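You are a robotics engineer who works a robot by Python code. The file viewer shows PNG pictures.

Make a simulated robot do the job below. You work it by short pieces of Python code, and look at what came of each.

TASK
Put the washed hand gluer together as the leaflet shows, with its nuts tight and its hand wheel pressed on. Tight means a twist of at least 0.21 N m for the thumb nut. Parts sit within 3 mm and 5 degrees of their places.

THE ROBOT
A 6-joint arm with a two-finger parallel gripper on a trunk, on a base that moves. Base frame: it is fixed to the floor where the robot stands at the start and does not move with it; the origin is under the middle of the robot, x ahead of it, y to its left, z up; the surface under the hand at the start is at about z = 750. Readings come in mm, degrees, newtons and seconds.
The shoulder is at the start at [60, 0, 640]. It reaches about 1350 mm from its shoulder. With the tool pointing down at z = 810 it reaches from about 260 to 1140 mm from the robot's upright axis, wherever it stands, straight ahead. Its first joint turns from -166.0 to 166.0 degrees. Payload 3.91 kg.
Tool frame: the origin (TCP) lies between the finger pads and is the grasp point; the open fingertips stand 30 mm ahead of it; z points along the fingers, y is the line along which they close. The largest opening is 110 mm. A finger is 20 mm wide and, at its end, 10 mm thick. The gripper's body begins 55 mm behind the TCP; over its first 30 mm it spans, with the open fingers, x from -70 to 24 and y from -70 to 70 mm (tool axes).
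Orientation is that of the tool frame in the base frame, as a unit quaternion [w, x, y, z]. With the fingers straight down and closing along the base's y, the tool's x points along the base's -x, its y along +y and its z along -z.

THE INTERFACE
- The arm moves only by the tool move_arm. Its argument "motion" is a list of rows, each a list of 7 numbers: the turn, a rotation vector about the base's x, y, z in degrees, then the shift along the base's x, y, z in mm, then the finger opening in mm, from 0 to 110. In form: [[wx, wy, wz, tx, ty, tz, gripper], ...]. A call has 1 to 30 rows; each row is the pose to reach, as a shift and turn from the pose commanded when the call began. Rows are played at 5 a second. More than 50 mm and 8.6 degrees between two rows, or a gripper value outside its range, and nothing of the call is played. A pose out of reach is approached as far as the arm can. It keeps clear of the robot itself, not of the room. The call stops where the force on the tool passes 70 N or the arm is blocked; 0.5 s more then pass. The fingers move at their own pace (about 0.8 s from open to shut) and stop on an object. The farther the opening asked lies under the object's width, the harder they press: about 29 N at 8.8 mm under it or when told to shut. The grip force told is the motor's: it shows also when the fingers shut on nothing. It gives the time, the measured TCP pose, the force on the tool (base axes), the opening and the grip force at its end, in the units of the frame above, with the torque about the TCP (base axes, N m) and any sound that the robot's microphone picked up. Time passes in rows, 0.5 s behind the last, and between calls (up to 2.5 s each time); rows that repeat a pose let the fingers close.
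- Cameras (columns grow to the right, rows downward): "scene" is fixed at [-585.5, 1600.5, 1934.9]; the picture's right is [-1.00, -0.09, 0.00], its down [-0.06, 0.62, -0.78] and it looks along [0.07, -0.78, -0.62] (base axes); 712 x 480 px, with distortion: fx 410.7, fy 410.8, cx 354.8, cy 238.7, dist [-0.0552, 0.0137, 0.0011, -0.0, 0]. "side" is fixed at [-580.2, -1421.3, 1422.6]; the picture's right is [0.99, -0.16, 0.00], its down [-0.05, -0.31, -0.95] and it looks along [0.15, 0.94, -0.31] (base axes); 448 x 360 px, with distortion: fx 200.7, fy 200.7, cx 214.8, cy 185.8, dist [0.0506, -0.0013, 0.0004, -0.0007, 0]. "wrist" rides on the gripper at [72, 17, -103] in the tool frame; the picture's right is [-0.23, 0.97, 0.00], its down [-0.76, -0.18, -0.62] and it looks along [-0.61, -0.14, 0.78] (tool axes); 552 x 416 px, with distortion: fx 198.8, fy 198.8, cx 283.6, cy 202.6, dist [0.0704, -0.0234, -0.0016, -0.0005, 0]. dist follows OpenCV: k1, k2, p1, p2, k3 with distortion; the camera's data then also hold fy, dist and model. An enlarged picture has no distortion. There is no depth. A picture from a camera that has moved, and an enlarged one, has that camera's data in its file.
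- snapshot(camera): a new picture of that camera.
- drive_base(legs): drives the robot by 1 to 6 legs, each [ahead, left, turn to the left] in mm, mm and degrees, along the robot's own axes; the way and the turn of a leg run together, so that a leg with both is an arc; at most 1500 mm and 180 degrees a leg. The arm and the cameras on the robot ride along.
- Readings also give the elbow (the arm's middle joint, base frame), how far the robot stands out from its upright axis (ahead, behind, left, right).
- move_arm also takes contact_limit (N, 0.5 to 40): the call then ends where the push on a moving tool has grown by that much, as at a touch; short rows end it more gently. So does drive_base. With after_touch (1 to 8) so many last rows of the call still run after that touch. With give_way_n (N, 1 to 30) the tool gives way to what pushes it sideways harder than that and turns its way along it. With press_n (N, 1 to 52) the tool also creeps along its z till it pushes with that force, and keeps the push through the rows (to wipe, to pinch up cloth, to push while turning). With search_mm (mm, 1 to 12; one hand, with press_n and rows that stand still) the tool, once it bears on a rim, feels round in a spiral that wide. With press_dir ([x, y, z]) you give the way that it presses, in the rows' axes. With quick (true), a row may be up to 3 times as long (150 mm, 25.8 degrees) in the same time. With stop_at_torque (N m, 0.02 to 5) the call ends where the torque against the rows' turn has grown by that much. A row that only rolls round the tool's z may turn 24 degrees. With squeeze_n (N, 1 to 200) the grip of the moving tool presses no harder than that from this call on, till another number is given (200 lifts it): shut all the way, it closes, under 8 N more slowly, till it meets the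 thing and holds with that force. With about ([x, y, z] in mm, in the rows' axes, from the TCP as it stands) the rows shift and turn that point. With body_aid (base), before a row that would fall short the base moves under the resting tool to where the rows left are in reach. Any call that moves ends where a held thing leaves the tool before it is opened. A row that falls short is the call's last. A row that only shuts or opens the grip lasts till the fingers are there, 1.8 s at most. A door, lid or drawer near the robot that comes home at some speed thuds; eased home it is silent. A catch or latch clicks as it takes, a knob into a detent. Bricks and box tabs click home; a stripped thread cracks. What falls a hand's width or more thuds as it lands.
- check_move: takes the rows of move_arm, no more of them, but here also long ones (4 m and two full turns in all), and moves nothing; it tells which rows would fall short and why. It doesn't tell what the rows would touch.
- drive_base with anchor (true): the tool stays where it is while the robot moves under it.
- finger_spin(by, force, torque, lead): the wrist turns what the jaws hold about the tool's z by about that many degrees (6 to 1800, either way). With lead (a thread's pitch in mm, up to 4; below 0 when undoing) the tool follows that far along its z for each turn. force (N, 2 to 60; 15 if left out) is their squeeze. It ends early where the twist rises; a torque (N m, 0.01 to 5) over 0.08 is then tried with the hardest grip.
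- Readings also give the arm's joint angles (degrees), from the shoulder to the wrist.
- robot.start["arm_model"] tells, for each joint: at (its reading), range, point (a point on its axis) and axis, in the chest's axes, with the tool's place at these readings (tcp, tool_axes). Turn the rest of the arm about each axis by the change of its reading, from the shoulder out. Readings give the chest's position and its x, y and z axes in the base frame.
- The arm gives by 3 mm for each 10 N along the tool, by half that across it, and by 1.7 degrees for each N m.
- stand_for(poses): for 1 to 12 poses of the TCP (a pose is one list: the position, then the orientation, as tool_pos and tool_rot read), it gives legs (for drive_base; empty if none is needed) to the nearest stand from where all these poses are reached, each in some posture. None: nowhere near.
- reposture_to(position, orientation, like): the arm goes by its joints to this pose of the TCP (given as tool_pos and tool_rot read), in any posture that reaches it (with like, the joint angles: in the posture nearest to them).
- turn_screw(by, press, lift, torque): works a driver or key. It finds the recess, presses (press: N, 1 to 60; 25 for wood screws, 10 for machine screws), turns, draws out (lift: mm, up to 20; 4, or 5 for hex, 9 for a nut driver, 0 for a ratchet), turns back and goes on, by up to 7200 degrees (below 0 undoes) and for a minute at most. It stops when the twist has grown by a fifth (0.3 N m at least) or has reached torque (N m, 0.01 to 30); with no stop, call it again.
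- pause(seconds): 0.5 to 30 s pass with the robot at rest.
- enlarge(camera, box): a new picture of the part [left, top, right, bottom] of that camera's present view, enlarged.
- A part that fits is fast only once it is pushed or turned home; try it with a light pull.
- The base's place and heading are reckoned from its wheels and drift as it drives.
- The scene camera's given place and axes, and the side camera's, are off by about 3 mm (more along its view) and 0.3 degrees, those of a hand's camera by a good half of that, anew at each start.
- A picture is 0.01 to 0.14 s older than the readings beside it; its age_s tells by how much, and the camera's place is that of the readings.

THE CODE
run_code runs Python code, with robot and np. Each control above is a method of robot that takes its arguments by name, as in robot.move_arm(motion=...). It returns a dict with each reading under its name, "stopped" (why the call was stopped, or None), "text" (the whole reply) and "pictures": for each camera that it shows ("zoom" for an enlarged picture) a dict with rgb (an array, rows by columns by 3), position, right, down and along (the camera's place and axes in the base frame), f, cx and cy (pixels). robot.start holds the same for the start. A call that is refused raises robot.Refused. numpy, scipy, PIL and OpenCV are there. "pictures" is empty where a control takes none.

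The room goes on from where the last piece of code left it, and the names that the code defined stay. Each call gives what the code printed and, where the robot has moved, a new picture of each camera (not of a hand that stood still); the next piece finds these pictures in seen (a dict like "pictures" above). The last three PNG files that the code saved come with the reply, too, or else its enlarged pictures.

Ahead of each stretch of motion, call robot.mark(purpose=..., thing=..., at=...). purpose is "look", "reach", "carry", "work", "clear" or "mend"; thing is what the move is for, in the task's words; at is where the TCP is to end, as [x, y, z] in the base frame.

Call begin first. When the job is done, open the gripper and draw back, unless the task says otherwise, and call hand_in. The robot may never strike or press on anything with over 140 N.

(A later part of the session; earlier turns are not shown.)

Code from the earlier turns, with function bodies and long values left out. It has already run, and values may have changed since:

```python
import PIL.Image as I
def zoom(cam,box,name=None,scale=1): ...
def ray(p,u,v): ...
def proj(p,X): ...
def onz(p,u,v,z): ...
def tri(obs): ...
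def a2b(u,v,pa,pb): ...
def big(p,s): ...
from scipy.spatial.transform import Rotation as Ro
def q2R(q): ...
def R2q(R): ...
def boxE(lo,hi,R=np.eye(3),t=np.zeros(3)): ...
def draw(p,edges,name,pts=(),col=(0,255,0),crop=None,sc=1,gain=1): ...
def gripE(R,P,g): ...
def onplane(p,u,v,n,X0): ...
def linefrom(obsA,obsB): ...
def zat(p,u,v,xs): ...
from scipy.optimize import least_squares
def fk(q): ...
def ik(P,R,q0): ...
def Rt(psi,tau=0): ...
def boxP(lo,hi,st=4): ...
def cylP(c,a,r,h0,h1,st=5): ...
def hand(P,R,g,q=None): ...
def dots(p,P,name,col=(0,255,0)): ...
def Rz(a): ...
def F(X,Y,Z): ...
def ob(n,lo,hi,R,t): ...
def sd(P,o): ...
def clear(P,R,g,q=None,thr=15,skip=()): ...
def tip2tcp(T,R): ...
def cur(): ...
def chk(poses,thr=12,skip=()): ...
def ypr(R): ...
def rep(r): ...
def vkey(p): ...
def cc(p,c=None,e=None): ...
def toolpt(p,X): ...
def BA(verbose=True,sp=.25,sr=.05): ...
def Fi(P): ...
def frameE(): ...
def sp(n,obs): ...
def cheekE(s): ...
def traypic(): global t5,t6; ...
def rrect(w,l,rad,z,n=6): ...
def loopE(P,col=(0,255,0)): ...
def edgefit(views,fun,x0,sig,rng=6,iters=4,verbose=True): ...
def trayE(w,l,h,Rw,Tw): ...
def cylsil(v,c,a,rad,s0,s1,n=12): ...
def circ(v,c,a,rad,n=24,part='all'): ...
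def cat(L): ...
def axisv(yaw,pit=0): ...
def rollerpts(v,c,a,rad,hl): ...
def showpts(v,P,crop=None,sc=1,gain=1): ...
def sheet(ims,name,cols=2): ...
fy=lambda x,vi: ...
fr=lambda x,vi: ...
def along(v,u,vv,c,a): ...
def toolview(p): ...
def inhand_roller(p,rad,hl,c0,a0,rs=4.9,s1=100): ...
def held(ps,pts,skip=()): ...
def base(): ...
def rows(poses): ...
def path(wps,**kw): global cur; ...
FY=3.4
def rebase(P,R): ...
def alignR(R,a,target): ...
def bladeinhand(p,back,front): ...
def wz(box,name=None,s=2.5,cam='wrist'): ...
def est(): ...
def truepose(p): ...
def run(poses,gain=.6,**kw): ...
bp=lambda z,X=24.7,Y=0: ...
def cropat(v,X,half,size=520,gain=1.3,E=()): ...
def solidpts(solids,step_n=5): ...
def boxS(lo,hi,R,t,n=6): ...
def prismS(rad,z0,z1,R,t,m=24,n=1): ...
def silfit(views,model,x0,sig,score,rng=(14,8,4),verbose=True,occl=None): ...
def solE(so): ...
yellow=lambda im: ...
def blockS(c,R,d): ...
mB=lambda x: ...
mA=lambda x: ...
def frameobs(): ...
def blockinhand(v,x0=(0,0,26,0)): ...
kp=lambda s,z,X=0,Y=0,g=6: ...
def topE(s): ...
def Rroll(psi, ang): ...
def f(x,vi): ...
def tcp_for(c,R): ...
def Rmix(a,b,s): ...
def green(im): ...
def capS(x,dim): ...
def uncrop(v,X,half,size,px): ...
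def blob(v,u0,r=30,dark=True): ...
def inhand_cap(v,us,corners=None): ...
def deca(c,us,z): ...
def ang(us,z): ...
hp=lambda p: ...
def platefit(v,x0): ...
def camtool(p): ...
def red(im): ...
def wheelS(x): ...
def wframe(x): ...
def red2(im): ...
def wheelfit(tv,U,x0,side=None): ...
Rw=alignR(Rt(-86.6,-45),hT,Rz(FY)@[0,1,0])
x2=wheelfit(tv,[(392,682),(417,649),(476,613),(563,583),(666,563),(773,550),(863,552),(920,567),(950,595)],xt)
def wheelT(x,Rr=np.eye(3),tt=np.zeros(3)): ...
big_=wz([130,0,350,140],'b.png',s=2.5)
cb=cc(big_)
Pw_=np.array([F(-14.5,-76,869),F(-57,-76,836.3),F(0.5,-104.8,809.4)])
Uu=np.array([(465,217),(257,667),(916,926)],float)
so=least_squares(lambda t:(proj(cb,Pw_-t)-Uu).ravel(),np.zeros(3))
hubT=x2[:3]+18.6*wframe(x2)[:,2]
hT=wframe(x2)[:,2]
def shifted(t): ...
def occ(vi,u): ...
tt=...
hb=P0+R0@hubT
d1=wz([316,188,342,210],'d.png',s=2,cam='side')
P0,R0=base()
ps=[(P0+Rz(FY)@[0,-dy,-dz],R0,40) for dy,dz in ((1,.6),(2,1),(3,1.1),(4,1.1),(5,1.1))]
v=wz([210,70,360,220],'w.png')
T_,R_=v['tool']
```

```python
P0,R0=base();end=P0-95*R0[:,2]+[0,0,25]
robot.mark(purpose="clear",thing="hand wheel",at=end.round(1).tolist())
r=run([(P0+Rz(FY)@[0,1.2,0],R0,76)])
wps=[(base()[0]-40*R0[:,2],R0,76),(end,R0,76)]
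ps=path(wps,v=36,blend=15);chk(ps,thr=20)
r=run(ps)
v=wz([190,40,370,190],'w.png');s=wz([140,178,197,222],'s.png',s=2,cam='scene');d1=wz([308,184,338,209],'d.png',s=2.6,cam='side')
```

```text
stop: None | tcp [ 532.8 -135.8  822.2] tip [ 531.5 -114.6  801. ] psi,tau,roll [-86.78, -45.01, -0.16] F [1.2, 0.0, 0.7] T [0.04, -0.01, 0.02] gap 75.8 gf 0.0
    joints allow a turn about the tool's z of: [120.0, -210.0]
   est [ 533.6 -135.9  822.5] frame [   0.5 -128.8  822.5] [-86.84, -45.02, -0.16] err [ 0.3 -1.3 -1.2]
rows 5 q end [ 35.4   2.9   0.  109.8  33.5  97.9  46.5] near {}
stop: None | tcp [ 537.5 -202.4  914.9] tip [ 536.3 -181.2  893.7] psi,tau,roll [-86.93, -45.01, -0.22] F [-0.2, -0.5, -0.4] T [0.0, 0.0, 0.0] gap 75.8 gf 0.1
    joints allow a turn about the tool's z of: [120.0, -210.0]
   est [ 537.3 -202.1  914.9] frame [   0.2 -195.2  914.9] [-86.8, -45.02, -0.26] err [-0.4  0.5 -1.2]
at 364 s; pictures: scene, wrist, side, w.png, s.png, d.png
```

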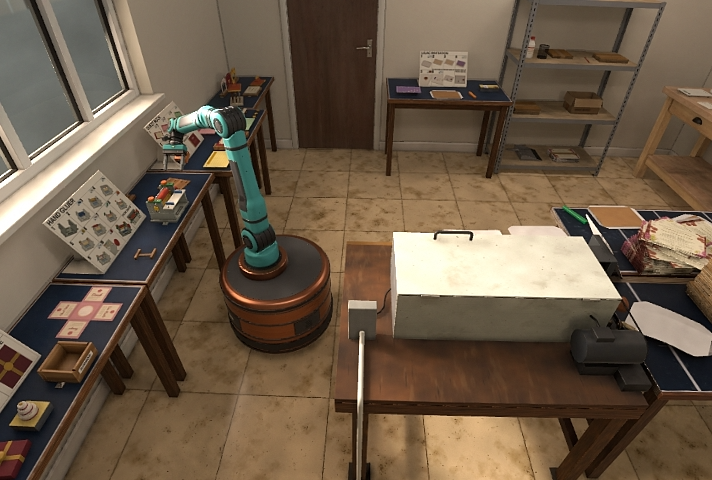

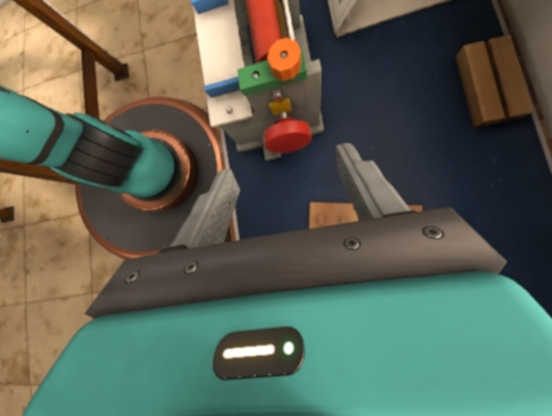

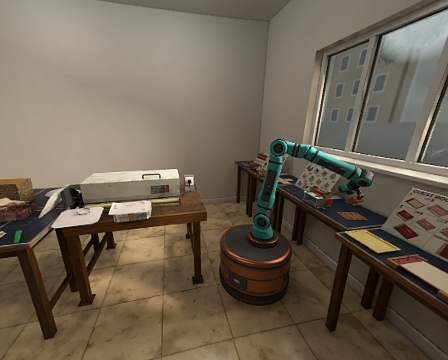

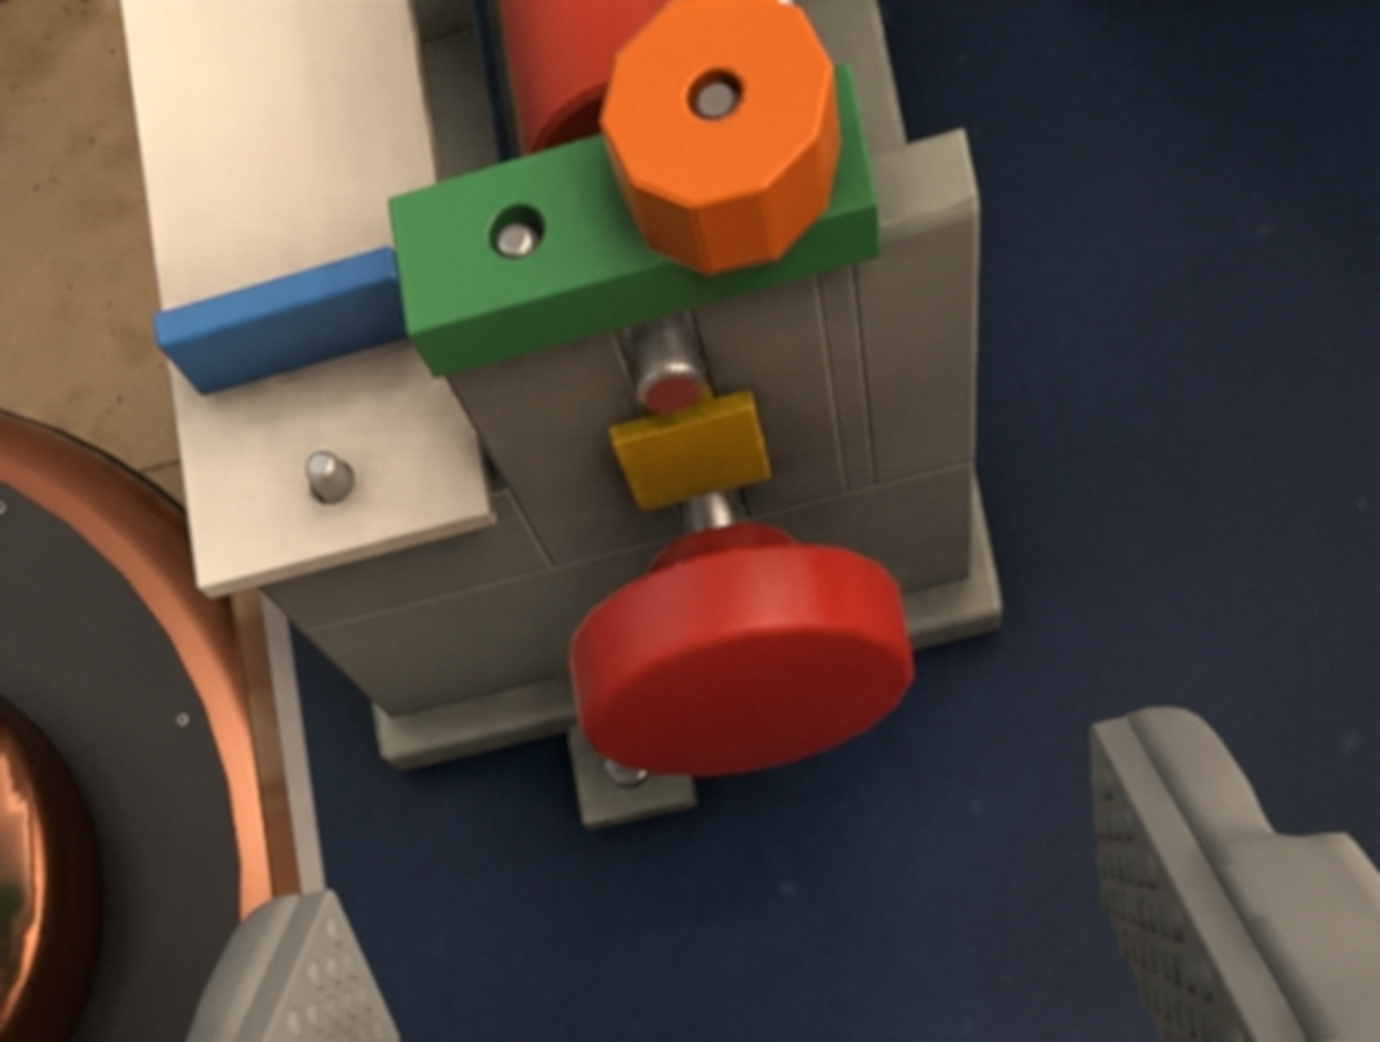

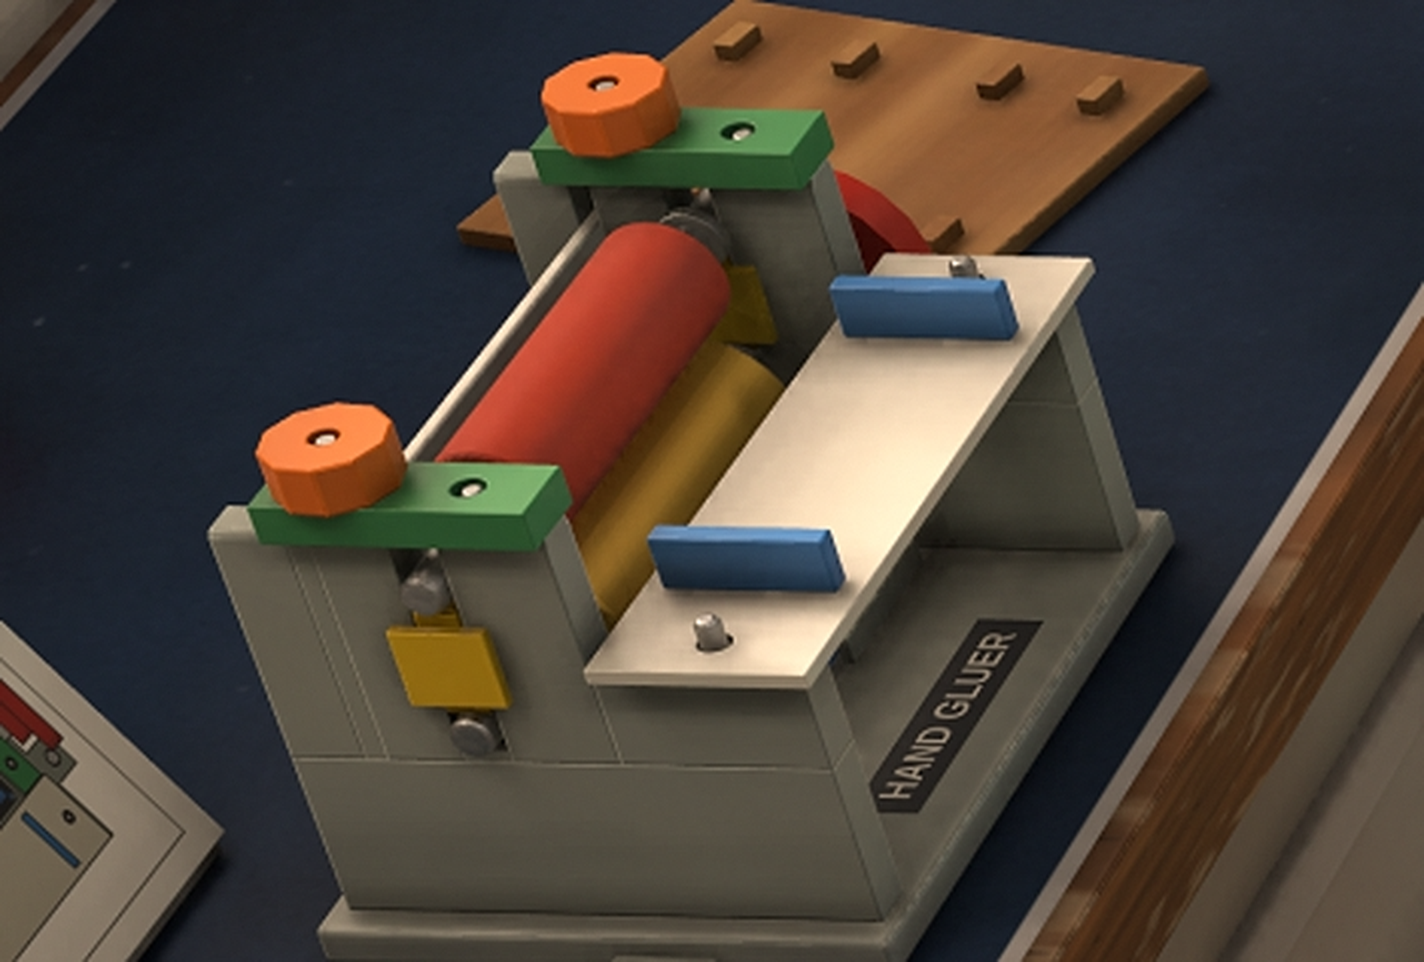

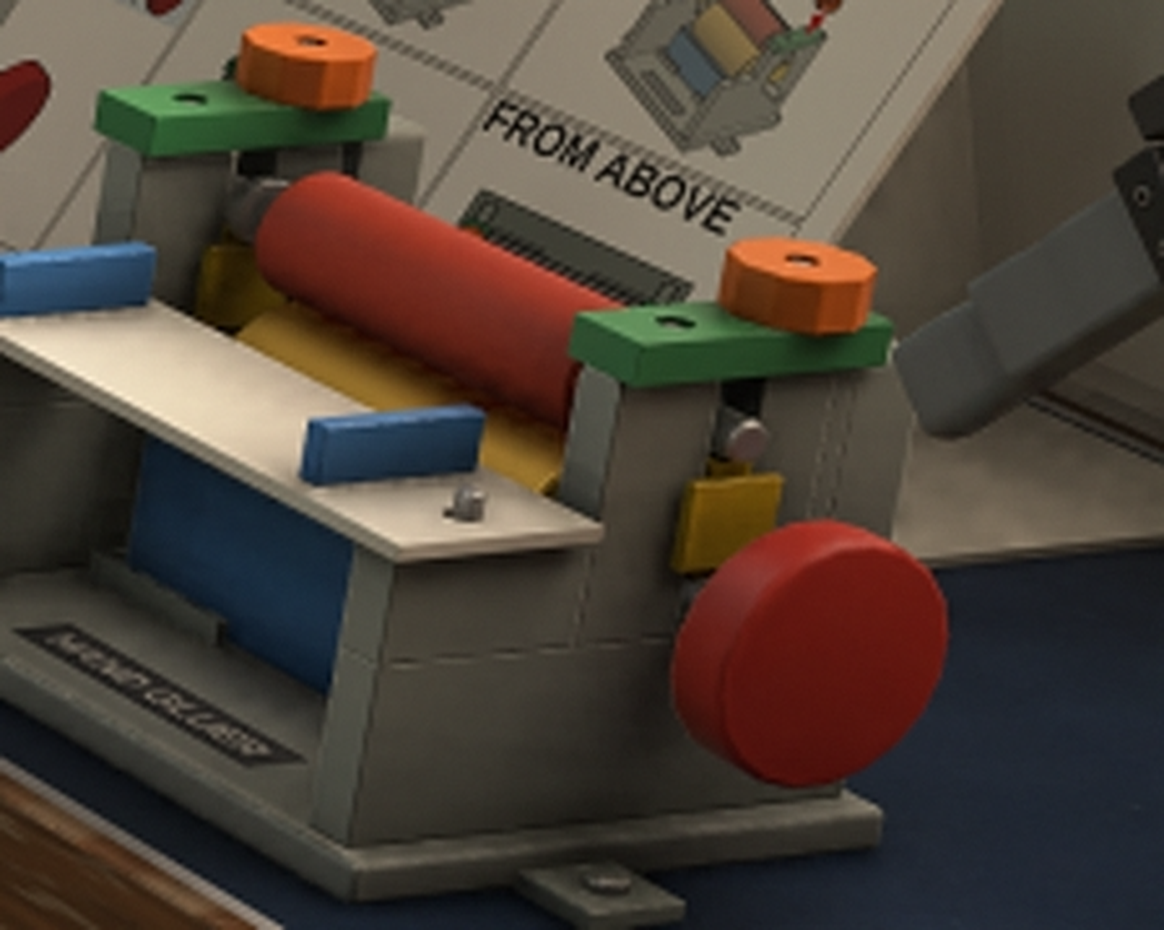

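```python
Ry_=Rz(FY)@Ro.from_euler('x',-90,degrees=True).as_matrix()
def wheelW(x):
    Rq_=Rz(x[4])@Ro.from_euler('x',x[5],degrees=True).as_matrix()@Ry_@Rz(x[3]);t=F(*x[:3])
    return [prismS(28,-6.6,6.1,Rq_,t,m=20,n=3)]
xf=silfit([cc(v),cc(d1)],wheelW,np.array([0,-111.7,809.5,9,0,0.]),np.array([3,3,3,4,3,3]),red,rng=(14,8,4),occl=lambda vi,u:~((u[:,0]>640)&(u[:,0]<810)&(u[:,1]<580)) if vi==0 else np.ones(len(u),bool))
print('hub face Y',xf[1]+18.6)
a1=draw(cc(v),solE(wheelW(xf)),None,crop=(500,470,980,830),sc=1.8);a2=draw(cc(d1),solE(wheelW(xf)),None,crop=(620,480,1000,810),sc=1.96,gain=1.3);sheet([a1,a2],'a.png')
st0=robot.start['pictures']['scene']['rgb'];now=robot.snapshot(camera='scene')['pictures']['scene']['rgb']
cr=lambda im:I.fromarray(im[90:320,20:280]).resize((880,778),I.LANCZOS)
sheet([cr(st0),cr(now)],'b.png')
```

```text
[0.54, -111.63, 809.31, 9.06, 0.16, 0.17] sd [0.08, 0.09, 0.12, 1.34, 0.24, 0.23] rms 1.64 [57, 60]
hub face Y -93.02730635419749
at 364 s; pictures: a.png, b.png
```

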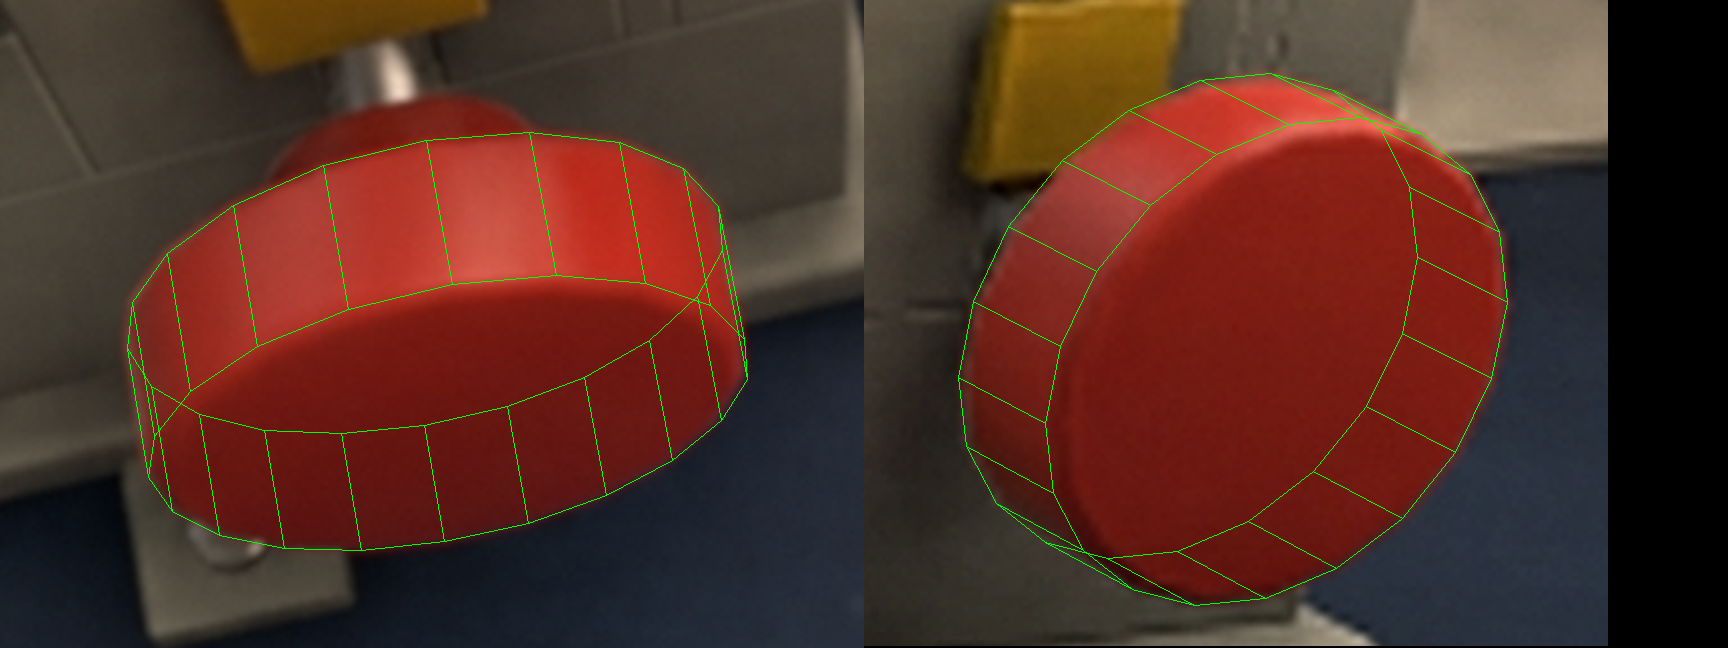

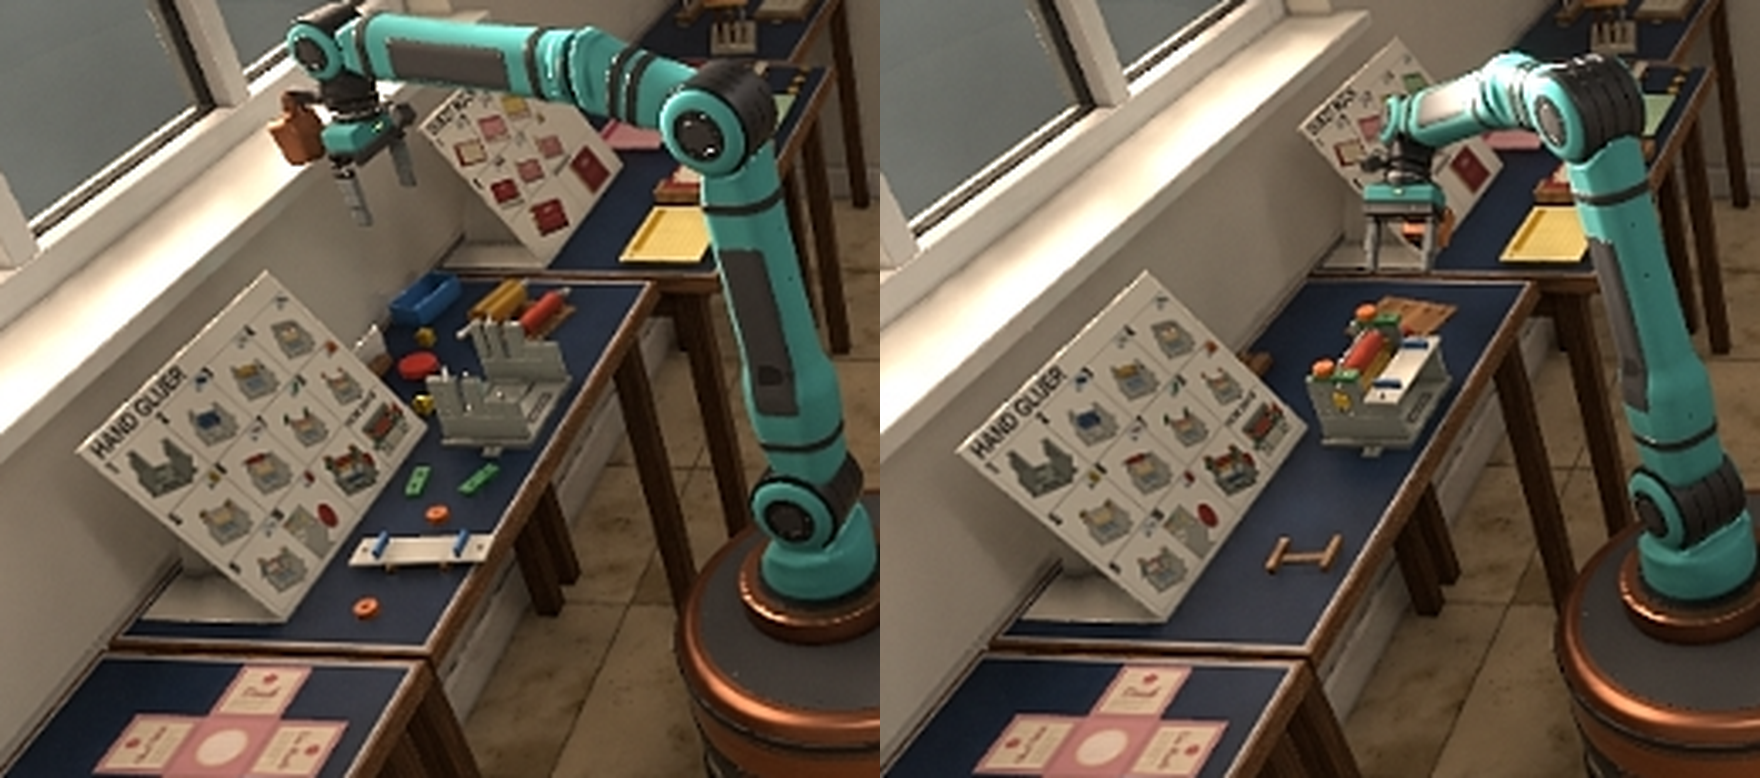

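Request:
hand_in()

```text
Handed in.
```

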